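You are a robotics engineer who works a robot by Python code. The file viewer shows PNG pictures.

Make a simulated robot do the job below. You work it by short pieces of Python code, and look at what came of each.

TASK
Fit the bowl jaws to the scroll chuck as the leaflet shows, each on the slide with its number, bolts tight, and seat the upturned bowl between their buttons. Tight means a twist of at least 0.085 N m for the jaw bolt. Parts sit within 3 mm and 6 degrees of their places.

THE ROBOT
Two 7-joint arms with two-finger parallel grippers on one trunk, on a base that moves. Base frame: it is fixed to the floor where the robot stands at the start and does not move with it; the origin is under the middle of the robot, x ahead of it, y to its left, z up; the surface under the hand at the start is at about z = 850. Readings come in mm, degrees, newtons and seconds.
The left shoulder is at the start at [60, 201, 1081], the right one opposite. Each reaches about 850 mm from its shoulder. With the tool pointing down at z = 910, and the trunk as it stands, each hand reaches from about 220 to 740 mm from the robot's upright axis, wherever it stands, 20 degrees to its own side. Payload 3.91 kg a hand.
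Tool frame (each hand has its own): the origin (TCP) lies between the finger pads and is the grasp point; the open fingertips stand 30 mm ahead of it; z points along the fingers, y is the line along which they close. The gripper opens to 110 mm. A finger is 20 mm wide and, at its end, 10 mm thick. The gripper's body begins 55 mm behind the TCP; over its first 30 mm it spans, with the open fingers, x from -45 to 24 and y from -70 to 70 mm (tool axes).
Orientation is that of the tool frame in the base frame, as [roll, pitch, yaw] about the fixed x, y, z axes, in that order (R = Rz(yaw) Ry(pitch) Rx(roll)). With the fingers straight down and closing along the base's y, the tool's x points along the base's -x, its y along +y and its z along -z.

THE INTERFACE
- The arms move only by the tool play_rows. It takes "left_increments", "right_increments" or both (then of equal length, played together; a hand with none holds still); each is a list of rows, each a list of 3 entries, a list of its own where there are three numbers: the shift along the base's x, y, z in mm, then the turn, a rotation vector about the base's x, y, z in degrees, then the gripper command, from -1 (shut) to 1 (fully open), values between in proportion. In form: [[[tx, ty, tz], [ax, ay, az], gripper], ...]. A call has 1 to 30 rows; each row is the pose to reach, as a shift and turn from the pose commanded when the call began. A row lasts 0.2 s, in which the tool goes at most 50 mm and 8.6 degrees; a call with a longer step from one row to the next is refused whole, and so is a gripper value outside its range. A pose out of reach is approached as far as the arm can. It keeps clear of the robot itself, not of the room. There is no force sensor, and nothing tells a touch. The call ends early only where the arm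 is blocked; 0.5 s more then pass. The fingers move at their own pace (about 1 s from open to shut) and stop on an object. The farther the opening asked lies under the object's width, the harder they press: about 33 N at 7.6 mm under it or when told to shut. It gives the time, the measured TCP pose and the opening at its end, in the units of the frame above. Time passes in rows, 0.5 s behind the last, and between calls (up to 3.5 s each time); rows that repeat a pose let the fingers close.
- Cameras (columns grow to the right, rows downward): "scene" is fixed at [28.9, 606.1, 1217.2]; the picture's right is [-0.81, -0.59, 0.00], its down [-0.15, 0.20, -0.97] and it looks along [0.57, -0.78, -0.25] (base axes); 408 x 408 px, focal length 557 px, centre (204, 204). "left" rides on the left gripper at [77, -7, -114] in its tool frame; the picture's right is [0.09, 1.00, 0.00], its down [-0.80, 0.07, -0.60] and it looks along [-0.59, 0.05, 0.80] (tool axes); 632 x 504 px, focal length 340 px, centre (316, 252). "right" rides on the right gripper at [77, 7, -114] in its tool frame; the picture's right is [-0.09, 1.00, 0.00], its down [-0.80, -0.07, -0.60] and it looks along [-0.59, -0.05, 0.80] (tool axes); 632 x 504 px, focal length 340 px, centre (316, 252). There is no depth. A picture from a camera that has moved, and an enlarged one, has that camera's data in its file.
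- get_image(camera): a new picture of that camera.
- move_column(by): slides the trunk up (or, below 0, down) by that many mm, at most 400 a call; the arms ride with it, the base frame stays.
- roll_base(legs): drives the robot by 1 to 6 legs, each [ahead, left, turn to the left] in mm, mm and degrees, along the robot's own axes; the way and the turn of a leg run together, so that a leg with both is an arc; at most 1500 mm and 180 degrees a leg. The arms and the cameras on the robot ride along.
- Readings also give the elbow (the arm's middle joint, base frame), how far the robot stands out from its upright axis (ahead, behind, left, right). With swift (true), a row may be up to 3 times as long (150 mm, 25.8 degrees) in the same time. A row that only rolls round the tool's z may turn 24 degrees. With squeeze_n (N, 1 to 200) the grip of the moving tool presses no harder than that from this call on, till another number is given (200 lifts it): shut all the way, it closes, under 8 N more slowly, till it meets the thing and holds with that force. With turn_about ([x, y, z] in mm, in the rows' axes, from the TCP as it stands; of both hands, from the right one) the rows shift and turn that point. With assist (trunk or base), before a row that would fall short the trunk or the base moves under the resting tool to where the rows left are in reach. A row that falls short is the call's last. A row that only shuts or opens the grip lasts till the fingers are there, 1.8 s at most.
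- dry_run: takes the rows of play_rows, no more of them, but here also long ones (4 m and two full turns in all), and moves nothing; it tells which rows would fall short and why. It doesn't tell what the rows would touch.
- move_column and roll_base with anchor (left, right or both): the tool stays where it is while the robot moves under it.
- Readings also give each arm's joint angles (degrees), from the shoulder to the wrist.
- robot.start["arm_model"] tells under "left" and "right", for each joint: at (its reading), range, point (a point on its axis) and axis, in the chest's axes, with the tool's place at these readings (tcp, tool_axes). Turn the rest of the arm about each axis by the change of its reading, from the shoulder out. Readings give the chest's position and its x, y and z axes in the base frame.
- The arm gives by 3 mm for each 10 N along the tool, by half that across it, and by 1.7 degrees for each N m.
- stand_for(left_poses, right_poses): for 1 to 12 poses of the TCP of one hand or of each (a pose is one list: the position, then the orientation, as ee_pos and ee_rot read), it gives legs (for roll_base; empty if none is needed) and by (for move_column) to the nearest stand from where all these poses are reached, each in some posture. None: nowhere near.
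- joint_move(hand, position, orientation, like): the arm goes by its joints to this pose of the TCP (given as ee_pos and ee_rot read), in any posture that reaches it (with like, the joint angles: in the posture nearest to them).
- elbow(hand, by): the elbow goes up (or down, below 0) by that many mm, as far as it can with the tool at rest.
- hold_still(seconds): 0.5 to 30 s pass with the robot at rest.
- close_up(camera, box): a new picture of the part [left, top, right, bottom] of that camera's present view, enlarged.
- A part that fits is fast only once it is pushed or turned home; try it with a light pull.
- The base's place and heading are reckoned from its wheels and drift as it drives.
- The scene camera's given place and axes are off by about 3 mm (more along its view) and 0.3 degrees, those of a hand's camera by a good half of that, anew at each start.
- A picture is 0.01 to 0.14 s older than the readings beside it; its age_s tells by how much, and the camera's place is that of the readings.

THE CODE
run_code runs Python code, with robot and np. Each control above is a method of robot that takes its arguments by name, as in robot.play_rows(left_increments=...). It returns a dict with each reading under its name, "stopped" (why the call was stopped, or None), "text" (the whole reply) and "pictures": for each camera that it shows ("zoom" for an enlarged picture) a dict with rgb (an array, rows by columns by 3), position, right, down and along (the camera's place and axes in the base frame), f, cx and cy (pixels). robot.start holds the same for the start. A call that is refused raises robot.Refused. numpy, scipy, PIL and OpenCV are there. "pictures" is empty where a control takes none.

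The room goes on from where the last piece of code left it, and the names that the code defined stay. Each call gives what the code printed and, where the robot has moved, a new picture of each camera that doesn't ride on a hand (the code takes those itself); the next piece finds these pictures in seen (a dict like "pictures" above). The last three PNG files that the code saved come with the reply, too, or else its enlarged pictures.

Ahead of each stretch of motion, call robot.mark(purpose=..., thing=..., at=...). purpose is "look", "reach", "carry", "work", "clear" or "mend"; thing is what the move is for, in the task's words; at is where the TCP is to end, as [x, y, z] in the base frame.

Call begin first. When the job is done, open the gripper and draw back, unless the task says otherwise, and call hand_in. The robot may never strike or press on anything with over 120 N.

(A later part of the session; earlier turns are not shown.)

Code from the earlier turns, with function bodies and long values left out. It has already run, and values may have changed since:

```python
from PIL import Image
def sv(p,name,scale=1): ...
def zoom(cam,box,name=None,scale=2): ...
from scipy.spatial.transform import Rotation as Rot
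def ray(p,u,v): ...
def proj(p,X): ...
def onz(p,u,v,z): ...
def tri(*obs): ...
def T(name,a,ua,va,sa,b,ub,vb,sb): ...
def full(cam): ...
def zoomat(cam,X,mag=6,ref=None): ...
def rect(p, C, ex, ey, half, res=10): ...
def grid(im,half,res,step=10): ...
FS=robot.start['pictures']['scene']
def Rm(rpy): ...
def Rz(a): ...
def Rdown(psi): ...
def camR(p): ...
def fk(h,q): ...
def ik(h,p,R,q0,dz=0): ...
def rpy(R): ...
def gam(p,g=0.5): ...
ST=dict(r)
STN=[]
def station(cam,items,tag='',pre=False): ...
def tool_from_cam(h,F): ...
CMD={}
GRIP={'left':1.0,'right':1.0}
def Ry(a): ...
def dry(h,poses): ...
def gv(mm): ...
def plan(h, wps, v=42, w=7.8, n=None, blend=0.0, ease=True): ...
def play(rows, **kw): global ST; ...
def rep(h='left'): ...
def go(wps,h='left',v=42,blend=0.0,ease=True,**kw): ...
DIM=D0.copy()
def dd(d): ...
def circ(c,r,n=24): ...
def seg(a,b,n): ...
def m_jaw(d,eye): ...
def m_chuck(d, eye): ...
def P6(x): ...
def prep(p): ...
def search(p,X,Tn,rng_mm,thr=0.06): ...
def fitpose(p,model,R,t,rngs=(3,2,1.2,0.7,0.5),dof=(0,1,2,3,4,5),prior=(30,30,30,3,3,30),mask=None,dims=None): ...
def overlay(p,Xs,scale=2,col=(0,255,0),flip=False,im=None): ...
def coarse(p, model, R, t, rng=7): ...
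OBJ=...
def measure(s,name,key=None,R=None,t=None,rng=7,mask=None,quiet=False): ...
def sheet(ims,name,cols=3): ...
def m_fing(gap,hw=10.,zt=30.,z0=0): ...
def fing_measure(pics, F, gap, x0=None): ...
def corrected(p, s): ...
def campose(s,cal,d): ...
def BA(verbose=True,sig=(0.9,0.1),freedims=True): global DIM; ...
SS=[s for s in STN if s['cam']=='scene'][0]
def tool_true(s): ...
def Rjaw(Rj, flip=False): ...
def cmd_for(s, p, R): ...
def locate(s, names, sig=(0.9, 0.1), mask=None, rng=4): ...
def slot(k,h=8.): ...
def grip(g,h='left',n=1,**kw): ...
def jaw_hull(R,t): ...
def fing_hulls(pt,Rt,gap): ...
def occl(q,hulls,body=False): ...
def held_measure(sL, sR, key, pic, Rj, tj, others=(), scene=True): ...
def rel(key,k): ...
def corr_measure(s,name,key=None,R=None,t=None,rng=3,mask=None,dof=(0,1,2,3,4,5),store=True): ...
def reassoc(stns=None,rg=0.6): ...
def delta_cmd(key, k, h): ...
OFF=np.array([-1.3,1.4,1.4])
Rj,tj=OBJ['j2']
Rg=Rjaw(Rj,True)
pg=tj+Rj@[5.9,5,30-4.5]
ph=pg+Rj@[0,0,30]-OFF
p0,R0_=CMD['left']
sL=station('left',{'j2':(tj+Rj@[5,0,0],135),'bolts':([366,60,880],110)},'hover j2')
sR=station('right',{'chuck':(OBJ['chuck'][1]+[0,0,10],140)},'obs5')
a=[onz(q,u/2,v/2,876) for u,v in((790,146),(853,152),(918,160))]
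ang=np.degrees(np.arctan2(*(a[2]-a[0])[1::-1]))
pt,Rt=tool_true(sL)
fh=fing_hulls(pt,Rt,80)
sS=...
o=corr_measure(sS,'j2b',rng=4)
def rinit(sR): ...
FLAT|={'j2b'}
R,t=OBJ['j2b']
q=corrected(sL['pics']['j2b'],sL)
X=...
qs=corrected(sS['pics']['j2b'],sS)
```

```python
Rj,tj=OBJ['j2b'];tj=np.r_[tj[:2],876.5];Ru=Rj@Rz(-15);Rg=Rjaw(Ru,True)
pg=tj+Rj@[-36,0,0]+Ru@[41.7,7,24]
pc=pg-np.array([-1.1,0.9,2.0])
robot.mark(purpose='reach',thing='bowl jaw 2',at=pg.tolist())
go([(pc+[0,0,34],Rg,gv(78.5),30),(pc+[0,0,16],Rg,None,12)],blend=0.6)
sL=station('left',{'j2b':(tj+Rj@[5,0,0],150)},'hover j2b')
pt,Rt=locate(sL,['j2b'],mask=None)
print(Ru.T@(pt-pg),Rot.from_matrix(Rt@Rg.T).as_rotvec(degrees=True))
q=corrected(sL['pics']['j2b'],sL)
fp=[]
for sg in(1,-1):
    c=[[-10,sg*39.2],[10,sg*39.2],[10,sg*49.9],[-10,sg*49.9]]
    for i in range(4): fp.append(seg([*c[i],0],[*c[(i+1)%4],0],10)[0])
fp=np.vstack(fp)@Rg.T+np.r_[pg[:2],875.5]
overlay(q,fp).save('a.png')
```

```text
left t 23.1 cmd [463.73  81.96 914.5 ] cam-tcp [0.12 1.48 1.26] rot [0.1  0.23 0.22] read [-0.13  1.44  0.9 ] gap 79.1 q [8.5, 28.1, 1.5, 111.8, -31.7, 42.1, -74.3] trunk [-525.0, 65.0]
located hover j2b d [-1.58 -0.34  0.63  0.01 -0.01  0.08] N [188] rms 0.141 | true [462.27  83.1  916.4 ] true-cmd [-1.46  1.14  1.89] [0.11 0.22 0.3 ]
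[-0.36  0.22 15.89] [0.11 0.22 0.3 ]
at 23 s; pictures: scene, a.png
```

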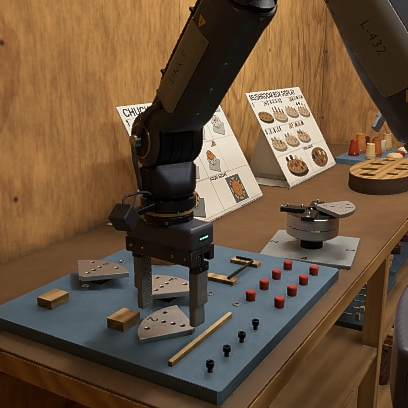

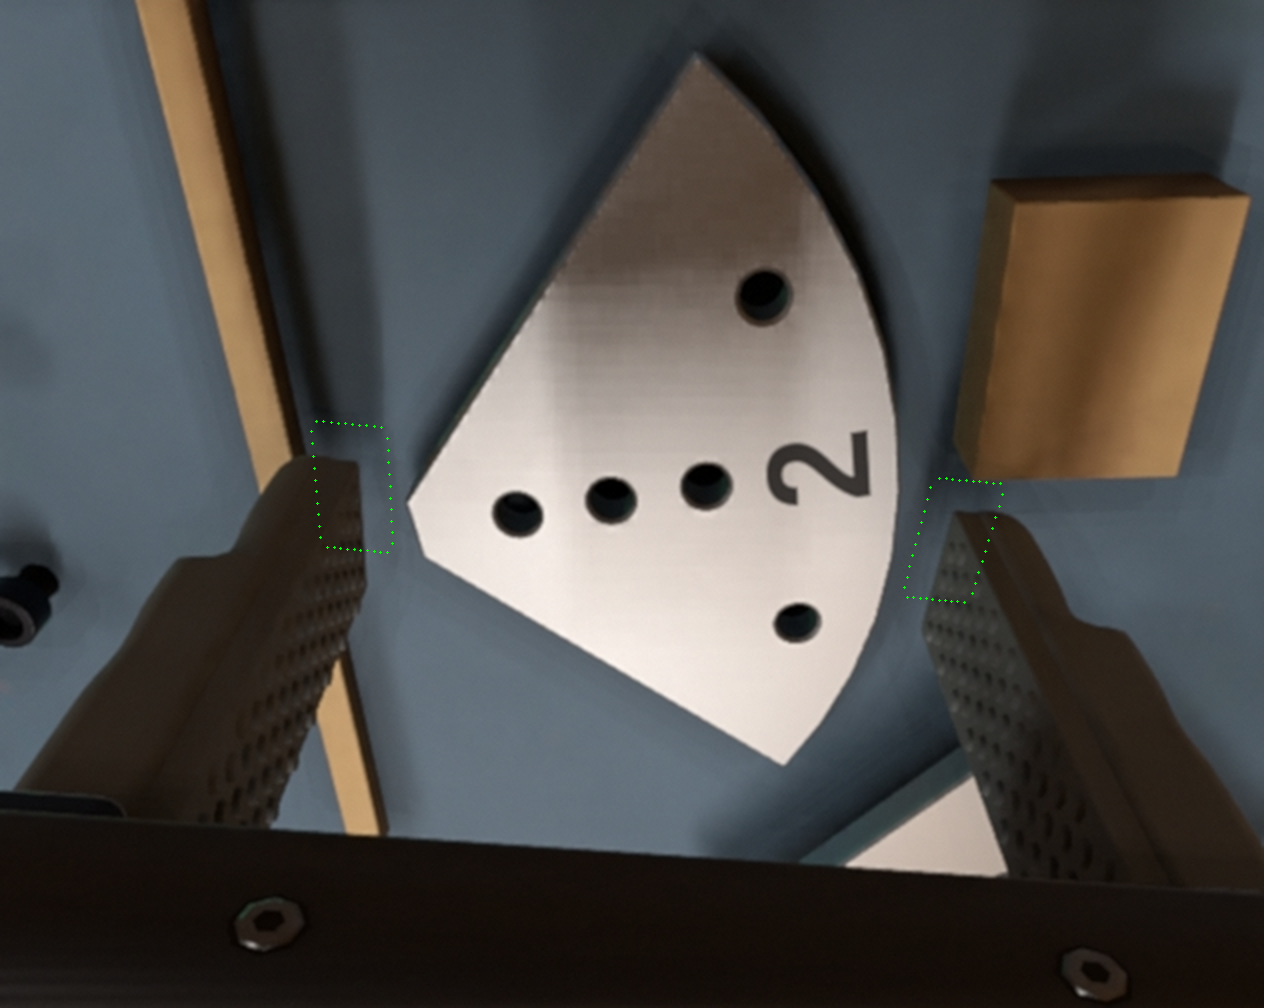

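```python
pc,Rc=cmd_for(sL,pg+Ru@[0.3,-0.3,0],Rg);Rc=CMD['left'][1]
go([(pc+[0,0,10],Rc,None,6),(pc,Rc,None,6)])
grip(-1)
assert 69<ST['left_finger_gap']<75
Rs,ts=slot(2)
robot.mark(purpose='carry',thing='bowl jaw 2',at=(ts+[0,0,24]).tolist())
go([(pc+[0,0,30],Rc,None,14)])
sL=station('left',{'j2':(tj+Rj@[5,0,30],135)},'lift j2')
sL['T']=tool_from_cam('left',sL['full']);sL['d']=np.r_[sL['cmd'][0]+OFF-sL['T'][0],0,0,0]
o=corr_measure(sL,'j2','x',Rj,tj+[0,0,30],rng=4,store=False);pt,Rt=tool_true(sL)
HR,Ht=Rt.T@o['R'],Rt.T@(o['t']-pt);print('in hand',Ht,rpy(Rg@HR),o['N'],o['rms'],'expected',Rg.T@(tj-pg))
overlay(o['q'],m_jaw(DIM,None)[0]@o['R'].T+o['t']).save('a.png')
```

```text
left t 24.6 cmd [464.38  81.42 898.61] cam-tcp [-1.08  1.36  0.46] rot [0.02 0.3  0.29] read [-0.78  1.68 -0.31] gap 79.1 q [8.7, 30.4, 0.7, 112.0, -32.8, 39.6, -73.4] trunk [-525.0, 65.0]
gap 72.2 t 25.8
left t 27.0 cmd [464.38  81.42 928.61] cam-tcp [-1.02  2.35 -0.15] rot [0.27 0.1  0.18] read [-1.48  0.98 -0.11] gap 72.2 q [8.0, 26.3, 2.1, 111.4, -30.9, 44.5, -74.7] trunk [-525.0, 65.0]
in hand [ 2.63 -6.56 23.81] [-0.44300926143470454, 0.015861916916339862, 12.987918552190749] 194 0.1254667816872056 expected [ 2.32 -6.93 24.  ]
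at 27 s; pictures: scene, a.png
```

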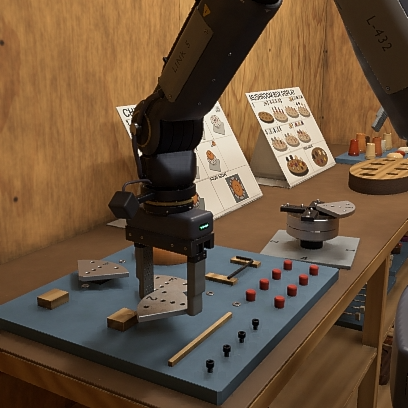

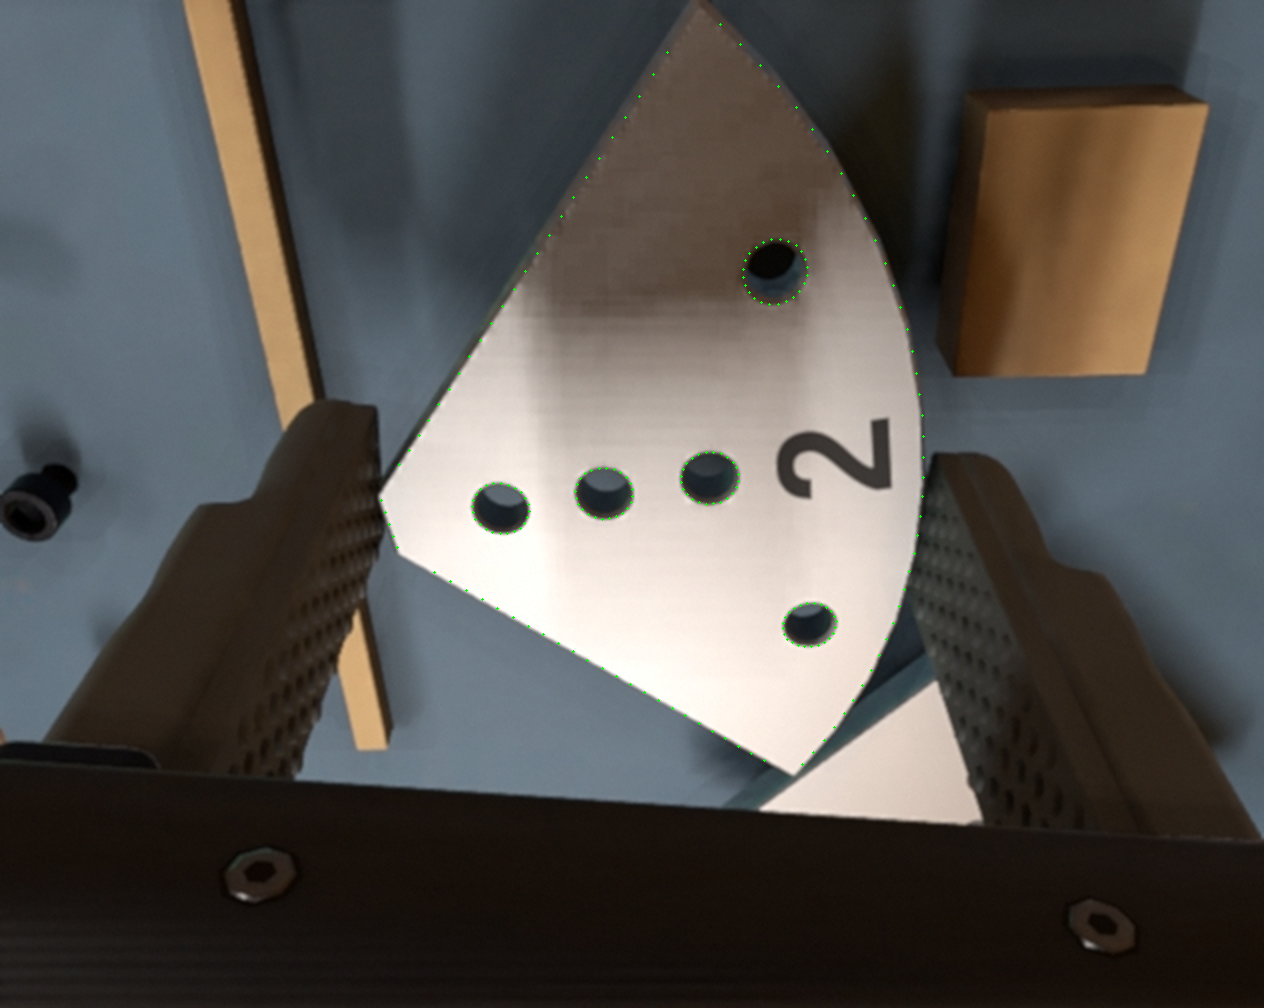

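```python
def carry_jaw(k,HR,Ht,h=11,off=(-1.0,1.5,1.4)):
    Rs,ts=slot(k);Rt=Rs@HR.T;p=ts-Rt@Ht-np.array(off);p0,R0_=CMD['left']
    Rh=Rot.from_rotvec(0.25*Rot.from_matrix(Rt@R0_.T).as_rotvec()).as_matrix()@R0_
    mid=p0+0.25*(p-p0);mid[2]=p[2]+32
    go([(mid,Rh),(p+[0,0,h+26],Rt),(p+[0,0,h+6],Rt,None,14),(p+[0,0,h],Rt,None,6)],blend=0.8)
def check_jaw(k,key,h,others):
    global sL,sR
    Rs,ts=slot(k)
    sL=station('left',{'chuck':(OBJ['chuck'][1],170),'j':(ts+[0,0,h],135)},key)
    sR=station('right',{'chuck':(OBJ['chuck'][1]+[0,0,8],150)},'obs '+key)
    held_measure(sL,sR,key,'j',Rs,ts+[0,0,h],others=others)
    BA(False);reassoc(STN[-3:]);BA(False);rel(key,k)
    pt,Rt=tool_true(sL);print('true-cmd',pt-sL['cmd'][0],Rot.from_matrix(Rt@sL['cmd'][1].T).as_rotvec(degrees=True),'in hand',Rt.T@(OBJ[key][1]-pt))
carry_jaw(2,HR,Ht)
check_jaw(2,'j2h',11,['j1f'])
```

```text
left t 31.2 cmd [ 475.96 -400.07  975.22] cam-tcp [-0.08  1.99 -0.46] rot [-0.12 -0.    0.06] read [-1.36  1.87  1.18] gap 72.2 q [-36.6, 69.3, 27.6, 59.6, -39.9, 75.7, -110.5] trunk [-525.0, 65.0]
left jaw [ 477.11 -392.07  952.54] [ -0.56  -0.02 -74.33] 208 chuck [ 467.34 -358.13  933.96] [ 0.77 -1.05 15.36] 84
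right jaw [ 475.95 -395.62  955.24] [ -0.36  -0.27 -73.69] 113 chuck [ 468.38 -356.02  933.5 ] [-0.02  0.59 15.54] 54
scene jaw [ 478.04 -391.14  952.79] [ -0.01  -0.14 -75.07] 82 chuck [ 467.96 -357.25  933.81] [ 0.11  0.05 15.59] 133
j2h vs slot 2 shift [-0.4   0.42 10.87] turn [ 0.04 -0.09  0.15]
true-cmd [-0.37  1.94  0.91] [-0.12 -0.04  0.05] in hand [ 2.4  -6.57 23.96]
at 31 s; pictures: scene, a.png
```

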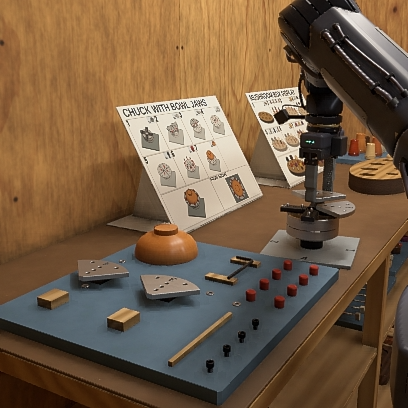

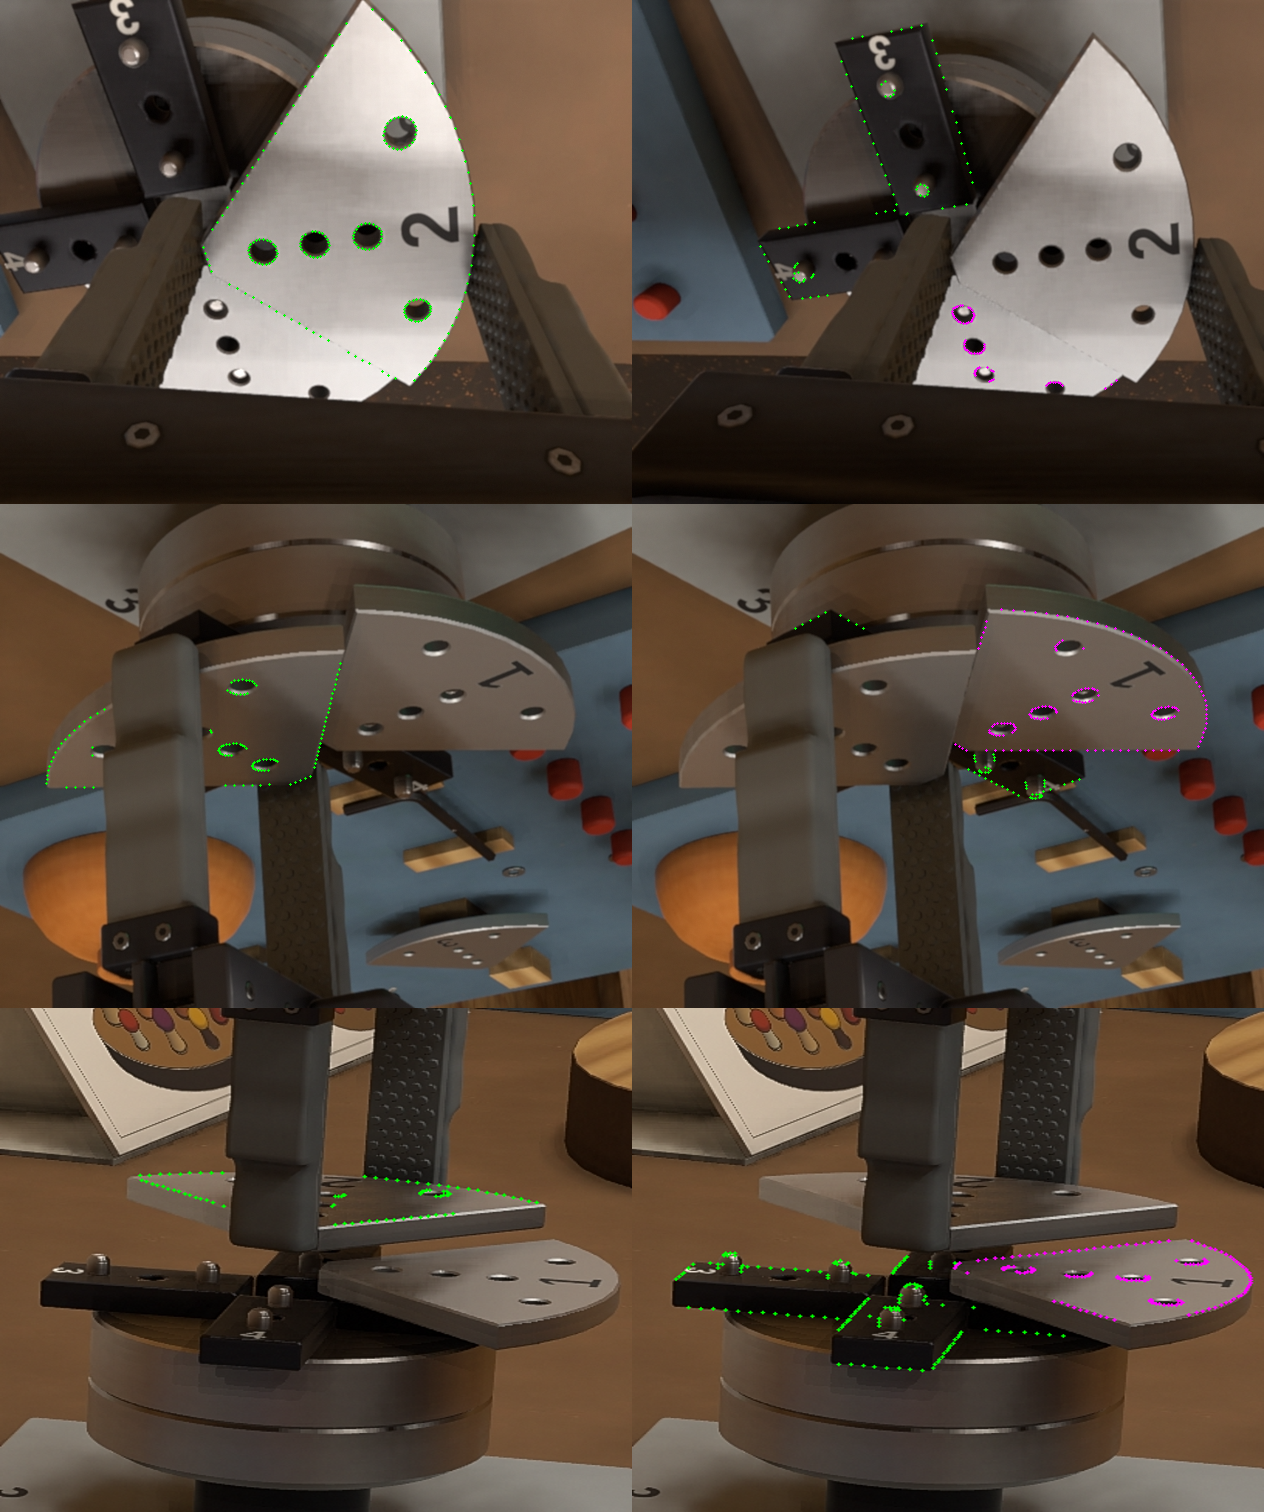

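```python
def lower_jaw(k,key,to):
    Rs,ts=slot(k);e=OBJ[key][1]-ts;p0,R0_=CMD['left'];p1=p0-[e[0],e[1],0]
    go([(p1-[0,0,2.5],R0_,None,2.5),(p1-[0,0,e[2]-to],R0_,None,2.5)])
lower_jaw(2,'j2h',-1.0)
check_jaw(2,'j2s',0,['j1f'])
```

```text
left t 32.9 cmd [ 475.65 -400.57  963.35] cam-tcp [-1.32  1.93  1.98] rot [0.08 0.07 0.08] read [-1.45  0.37  2.65] gap 72.2 q [-36.4, 70.1, 27.2, 60.1, -40.1, 74.6, -110.2] trunk [-525.0, 65.0]
left jaw [ 476.7  -392.48  940.65] [ -0.35   0.56 -74.28] 213 chuck [ 467.55 -358.26  932.5 ] [ 0.85 -0.98 15.38] 83
right jaw [ 475.9  -394.74  943.18] [  0.13   0.24 -73.87] 114 chuck [ 468.54 -356.68  933.14] [-0.19  0.07 15.58] 54
scene jaw [ 477.5  -391.82  941.51] [ -0.12  -0.   -74.98] 86 chuck [ 466.54 -354.2   934.22] [ 0.16  0.06 15.43] 116
j2s vs slot 2 shift [-0.35 -0.32  0.27] turn [0.03 0.17 0.21]
true-cmd [-0.86  2.05  2.08] [0.01 0.05 0.04] in hand [ 2.42 -6.58 23.97]
at 33 s; pictures: scene, a.png
```

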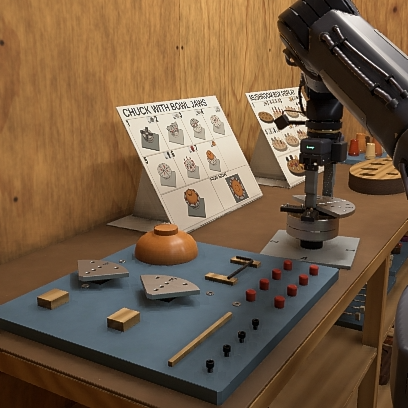

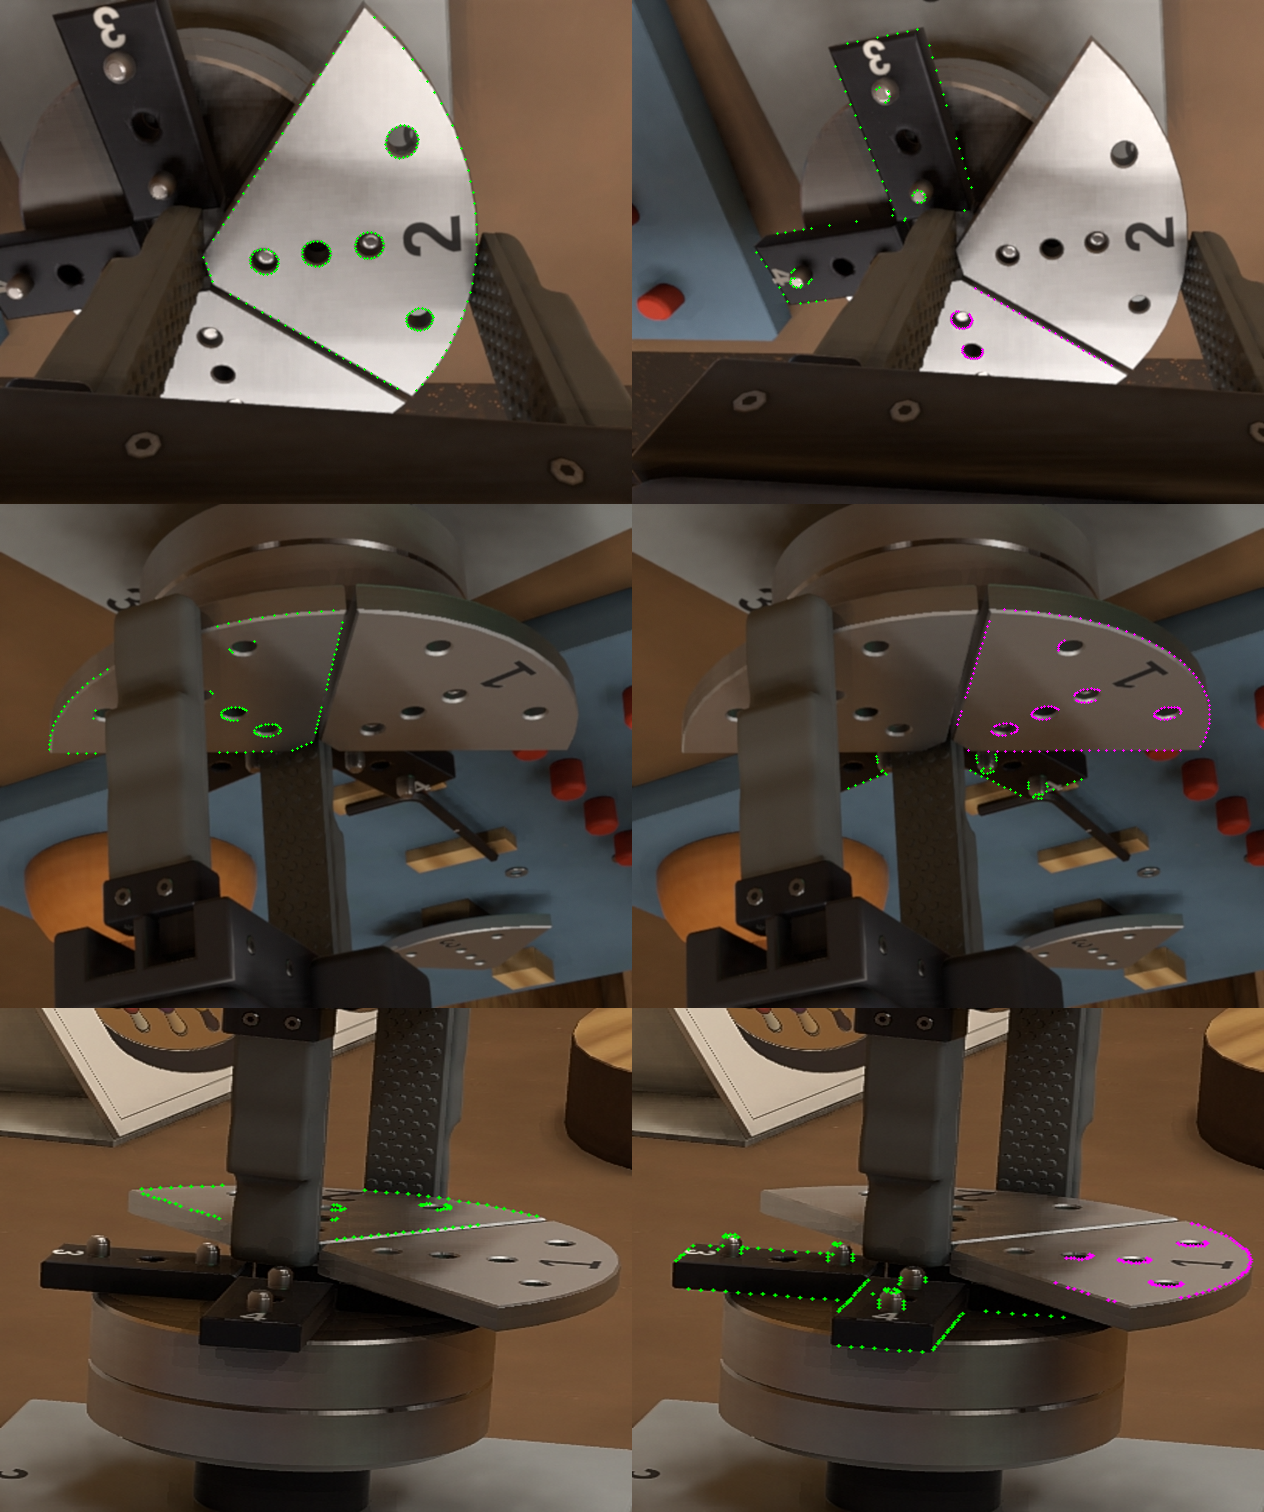

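```python
Rj,tj=OBJ['j3'];Rg=Rjaw(Rj,True);pg=tj+Rj@[5.9,0,30-3.2]
ph=pg+[0,0,22]-OFF
p0,R0_=CMD['left']
t=dry('left',[(p0+[0,0,35],R0_),(ph+[0,0,50],Rg),(ph,Rg),(ph-[0,0,22],Rg)]);print(t)
assert 'every row' in t
robot.mark(purpose='clear',thing='bowl jaw 2',at=(p0+[0,0,30]).tolist())
play({'left':[(p0+[0,0,0.6],R0_,gv(77.5))]});print(ST['left_finger_gap'])
robot.mark(purpose='reach',thing='bowl jaw 3',at=pg.tolist())
go([(p0+[0,0,35],R0_,None,16),(ph+[0,0,50],Rg,gv(82)),(ph,Rg,None,16)],blend=1)
sL=station('left',{'j3':(tj+Rj@[5,0,0],140)},'hover j3');pt,Rt=locate(sL,['j3'])
sR=station('right',{'chuck':(OBJ['chuck'][1]+[0,0,8],150)},'obs after 2')
sv(sL['full'],'a.png',2);Image.fromarray(sR['pics']['chuck']['rgb']).rotate(180).resize((1264,1008)).save('b.png')
```

```text
every row is in reach
77.1
left t 37.8 cmd [528.88  18.12 937.16] cam-tcp [-1.66  2.28  0.29] rot [-0.18 -0.14  0.09] read [-2.08  2.48  1.54] gap 82.5 q [13.6, 37.3, 22.7, 98.5, -41.5, 56.1, -142.9] trunk [-525.0, 65.0]
located hover j3 d [ 0.41 -0.28  1.4  -0.01  0.   -0.  ] N [213] rms 0.096 | true [527.63  20.11 938.85] true-cmd [-1.25  2.    1.69] [-0.19 -0.14  0.09]
at 38 s; pictures: scene, a.png, b.png
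```

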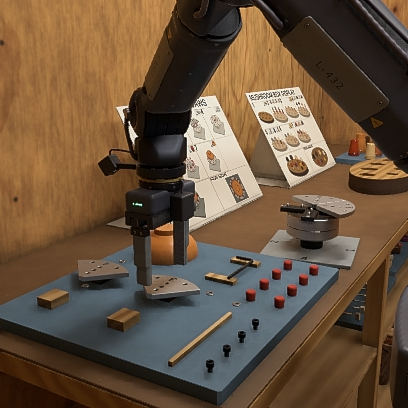

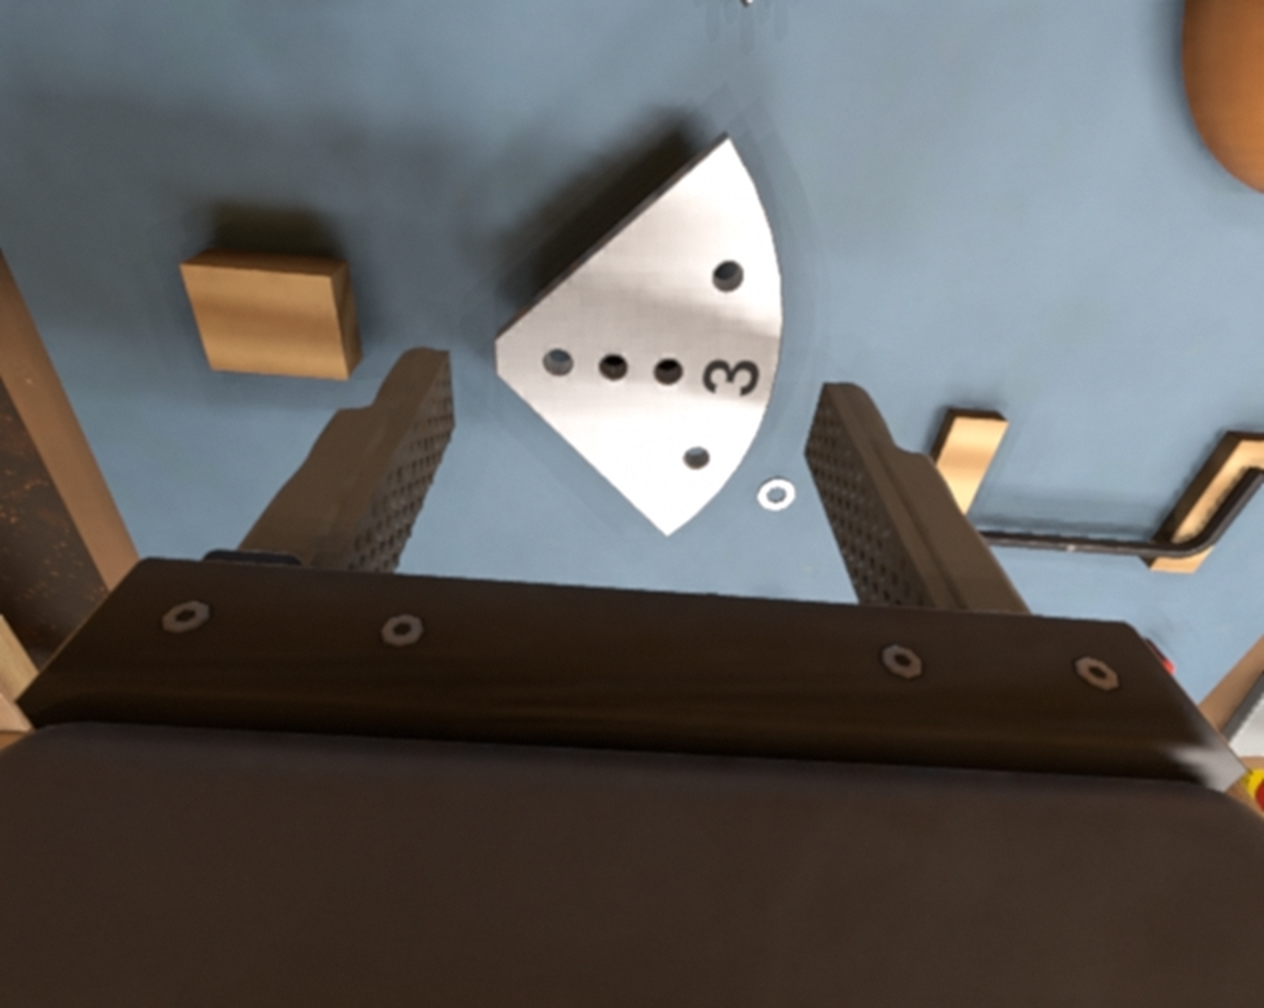

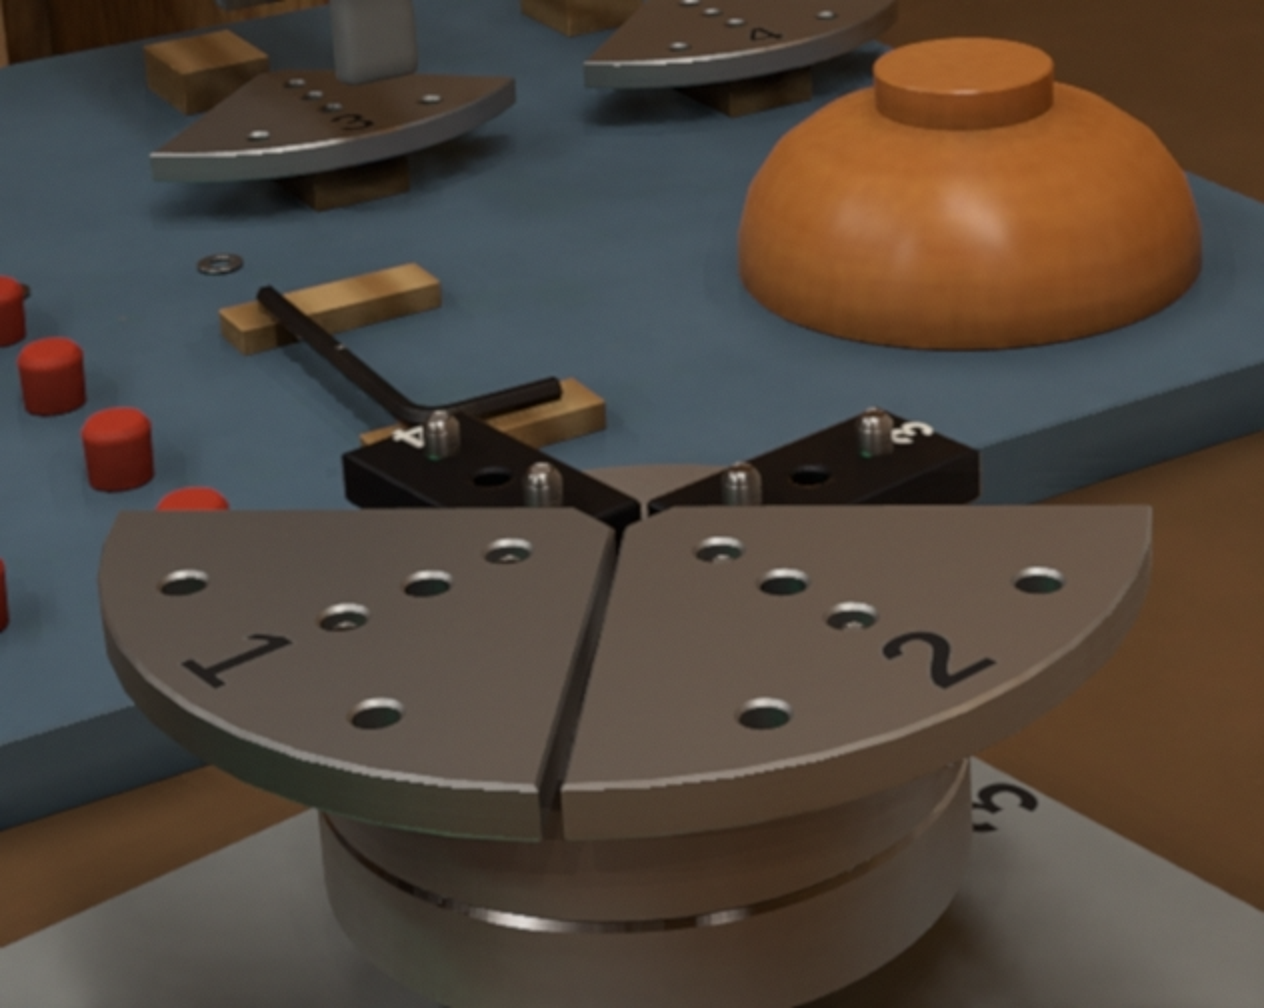

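```python
def pick_jaw(name,Rg,depth,k):
    global sL,HR,Ht
    Rj,tj=OBJ[name];pg=tj+Rj@[5.9,0,30-depth]
    pc,_=cmd_for(sL,pg,Rg);Rc=CMD['left'][1]
    go([(pc+[0,0,8],Rc,None,10),(pc,Rc,None,6)])
    sL=station('left',{name:(tj+Rj@[5,0,0],140)},'at '+name);pt,Rt=locate(sL,[name])
    e=pt-pg;print('error',e)
    if abs(e[2])>0.45 or np.hypot(*e[:2])>1.5:
        pc=pc-e;play({'left':[(pc,Rc,GRIP['left'])]})
    grip(-1)
    assert 69<ST['left_finger_gap']<74
    robot.mark(purpose='carry',thing='bowl jaw %d'%k,at=(slot(k)[1]+[0,0,27]).tolist())
    go([(pc+[0,0,25],Rc,None,12)])
    sL=station('left',{'j':(tj+Rj@[5,0,25],135)},'lift '+name)
    sL['T']=tool_from_cam('left',sL['full']);sL['d']=np.r_[sL['cmd'][0]+OFF-sL['T'][0],0,0,0]
    o=corr_measure(sL,'j','x',Rj,tj+[0,0,25],rng=4,store=False);pt,Rt=tool_true(sL)
    HR,Ht=Rt.T@o['R'],Rt.T@(o['t']-pt);print('in hand',Ht,rpy(Rg@HR),o['N'],o['rms'],'expected',Rg.T@(tj-pg))
    overlay(o['q'],m_jaw(DIM,None)[0]@o['R'].T+o['t']).save('a.png')
pick_jaw('j3',Rg,3.2,3)
```

```text
left t 39.0 cmd [528.83  17.52 914.86] cam-tcp [-1.78  1.39  1.18] rot [-0.14 -0.06  0.05] read [-2.13  2.18  0.84] gap 82.5 q [13.6, 39.7, 21.4, 99.1, -43.3, 53.3, -141.5] trunk [-525.0, 65.0]
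located at j3 d [ 0.7   0.41  0.63 -0.01 -0.    0.04] N [212] rms 0.094 | true [527.75  19.33 916.68] true-cmd [-1.07  1.8   1.82] [-0.15 -0.06  0.09]
error [ 0.18 -0.19  0.12]
gap 71.2 t 40.3
left t 41.9 cmd [528.83  17.52 939.86] cam-tcp [-2.63  2.93  0.86] rot [-0.04  0.01  0.02] read [-1.13  3.28  0.14] gap 71.2 q [13.5, 37.2, 22.8, 98.2, -41.3, 56.7, -143.0] trunk [-525.0, 65.0]
in hand [-0.59 -5.99 27.37] [-0.14135837060583778, 0.5050305149016112, -84.70739885710385] 212 0.09319182505136518 expected [ 0.  -5.9 26.8]
at 42 s; pictures: scene, a.png
```

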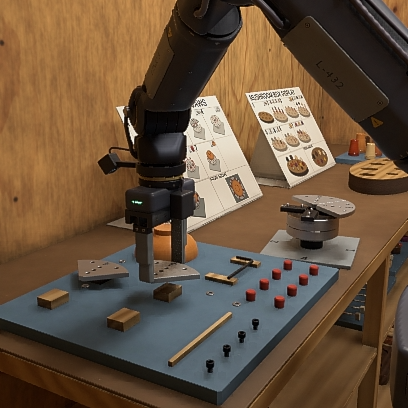

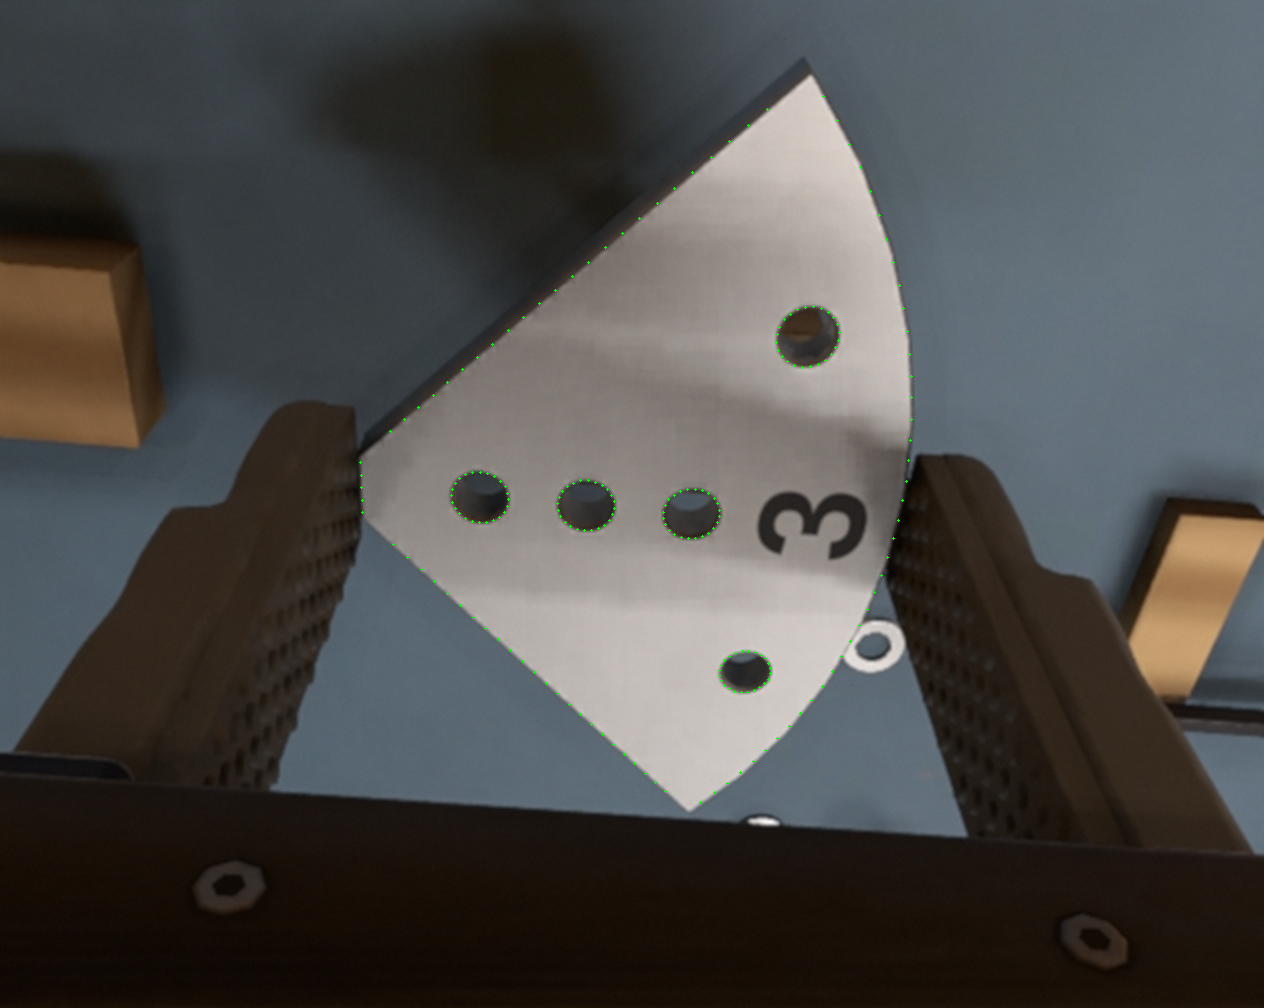

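```python
pt,Rt=tool_true(sL)
z=corrected(zoomat('scene',pt+[0,0,-28],6,FS),SS)
Rj_,tj_=Rt@HR,pt+Rt@Ht
R2,t2,o=fitpose(z,m_jaw,Rj_,coarse(z,m_jaw,Rj_,tj_,3),rngs=(1.5,1,.7,.5),dof=(0,1,2),prior=(1,1,1,1,1,1),mask=occl(z,fing_hulls(pt,Rt,71.2)[2:]))
print(t2-tj_)
im=overlay(z,m_fing(71.2+1.3,9.6)[0]@Rt.T+pt+t2-tj_,3);im=overlay(z,m_jaw(DIM,None)[0]@R2.T+t2,3,im=im);im.save('a.png')
```

```text
[-3.16  5.58  2.57]
at 42 s; pictures: a.png
```

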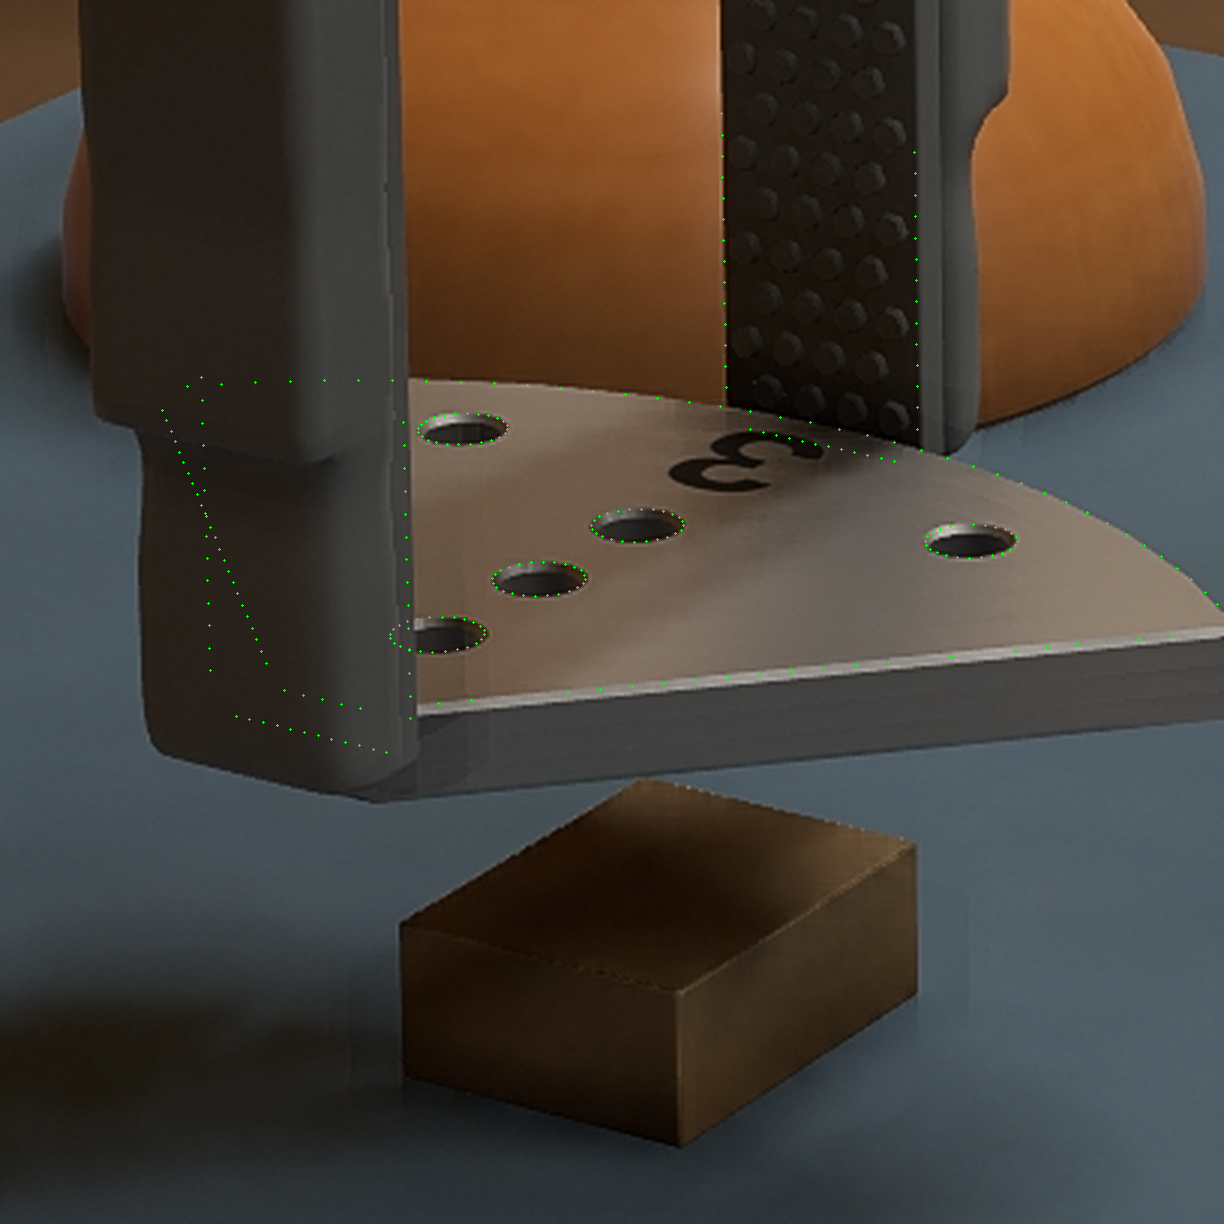

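```python
def carry_jaw(k,HR,Ht,h=11,off=(-0.8,1.6,1.2),v=34):
    Rs,ts=slot(k);Rt=Rs@HR.T;p=ts-Rt@Ht-np.array(off);p0,R0_=CMD['left']
    Rh=Rot.from_rotvec(0.25*Rot.from_matrix(Rt@R0_.T).as_rotvec()).as_matrix()@R0_
    mid=p0+0.25*(p-p0);mid[2]=p[2]+32
    go([(mid,Rh),(p+[0,0,h+22],Rt),(p+[0,0,h+6],Rt,None,12),(p+[0,0,h],Rt,None,6)],blend=0.8,v=v)
OBJ['j2f']=list(slot(2))
HR0=Rg.T@OBJ['j3'][0]
carry_jaw(3,Rot.from_matrix([HR,HR0]).mean().as_matrix(),np.array([-0.35,-5.95,27.1]))
check_jaw(3,'j3h',11,['j1f','j2f'])
rel('j1f',1);rel('j2f',2)
```

```text
left t 46.2 cmd [ 508.98 -347.57  978.13] cam-tcp [-1.89  1.63  0.34] rot [ 0.06  0.11 -0.17] read [-1.68  1.87  1.17] gap 71.2 q [-39.8, 62.4, 7.2, 64.1, -22.4, 69.6, -20.0] trunk [-525.0, 65.0]
left jaw [ 502.12 -348.21  952.3 ] [ 1.05 -0.55 15.44] 191 chuck [ 468.05 -358.59  933.07] [-0.91  0.25 15.93] 57
right jaw [ 503.03 -344.5   950.4 ] [ 0.27  0.22 15.42] 156 chuck [ 467.54 -358.74  933.89] [-0.12  0.64 15.35] 51
scene jaw [ 494.69 -334.58  955.  ] [ 0.24 -0.31 16.32] 148 chuck [ 466.61 -354.16  934.08] [ 0.26 -0.01 15.52] 82
j3h vs slot 3 shift [-0.56  0.75 10.36] turn [ 0.1   0.22 -0.19]
true-cmd [-1.61  2.15  0.4 ] [ 0.05  0.04 -0.2 ] in hand [-0.39 -5.96 26.93]
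j1f vs slot 1 shift [0.21 0.11 0.12] turn [-0.14  0.19 -0.42]
j2f vs slot 2 shift [-0.26 -0.24  0.08] turn [0.47 0.46 0.06]
at 46 s; pictures: scene, a.png
```

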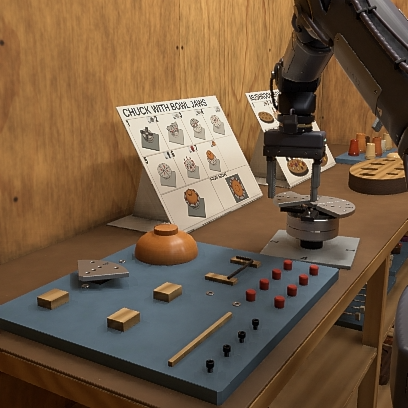

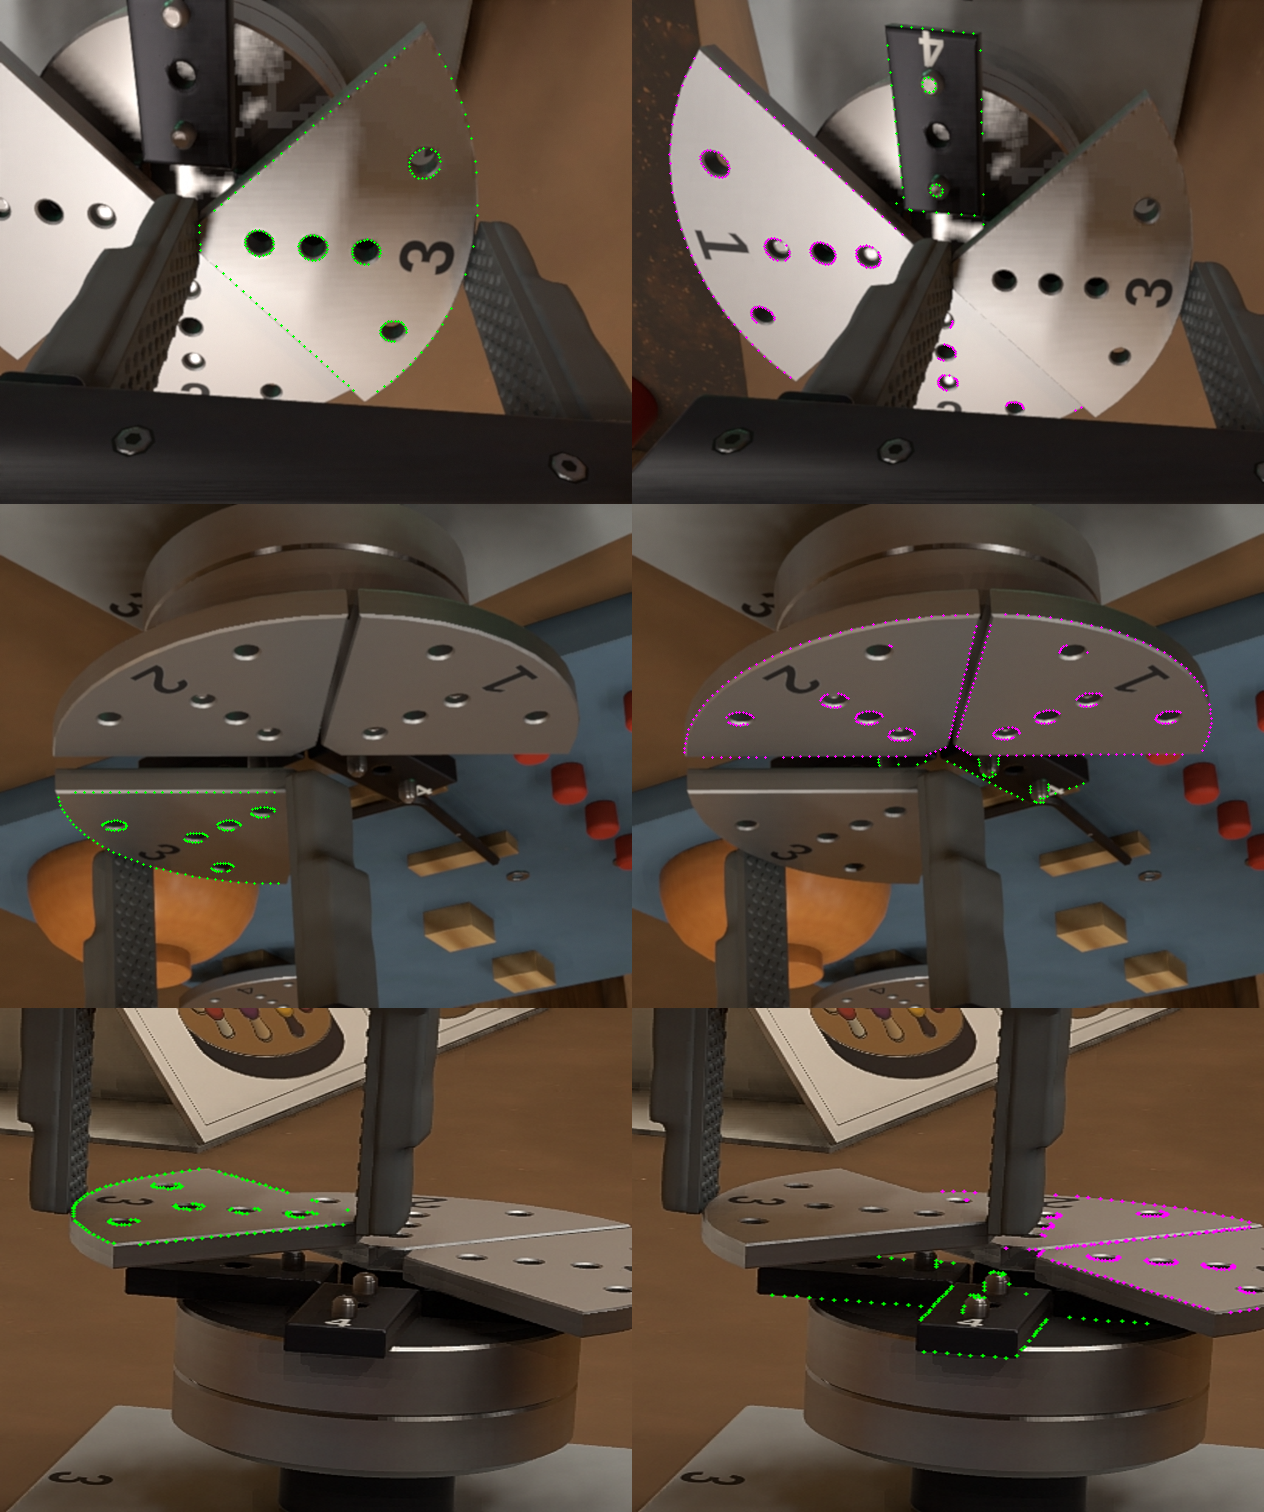

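```python
lower_jaw(3,'j3h',3.3)
check_jaw(3,'j3s',3.3,['j1f','j2f'])
```

```text
left t 47.3 cmd [ 509.71 -348.14  971.08] cam-tcp [-1.31  0.41  0.25] rot [ 0.12  0.05 -0.17] read [-1.31  1.24  0.92] gap 71.2 q [-39.6, 63.1, 7.1, 64.0, -22.5, 69.0, -20.0] trunk [-525.0, 65.0]
left jaw [ 502.89 -348.8   945.11] [-0.32  0.49 15.4 ] 191 chuck [ 467.95 -358.15  933.26] [-0.81  0.26 16.15] 59
right jaw [ 504.47 -344.88  943.67] [ 0.38  0.42 15.71] 159 chuck [ 469.62 -345.75  929.34] [ 0.21  0.55 15.86] 30
scene jaw [ 511.76 -364.68  939.76] [-0.06 -0.96 15.41] 143 chuck [ 466.42 -354.1   934.12] [ 0.32  0.01 15.49] 78
j3s vs slot 3 shift [ 0.39 -0.27  3.85] turn [-0.04  0.26 -0.21]
true-cmd [-1.17  1.85  1.02] [ 0.13  0.04 -0.2 ] in hand [-0.41 -6.   27.  ]
at 47 s; pictures: scene, a.png
```

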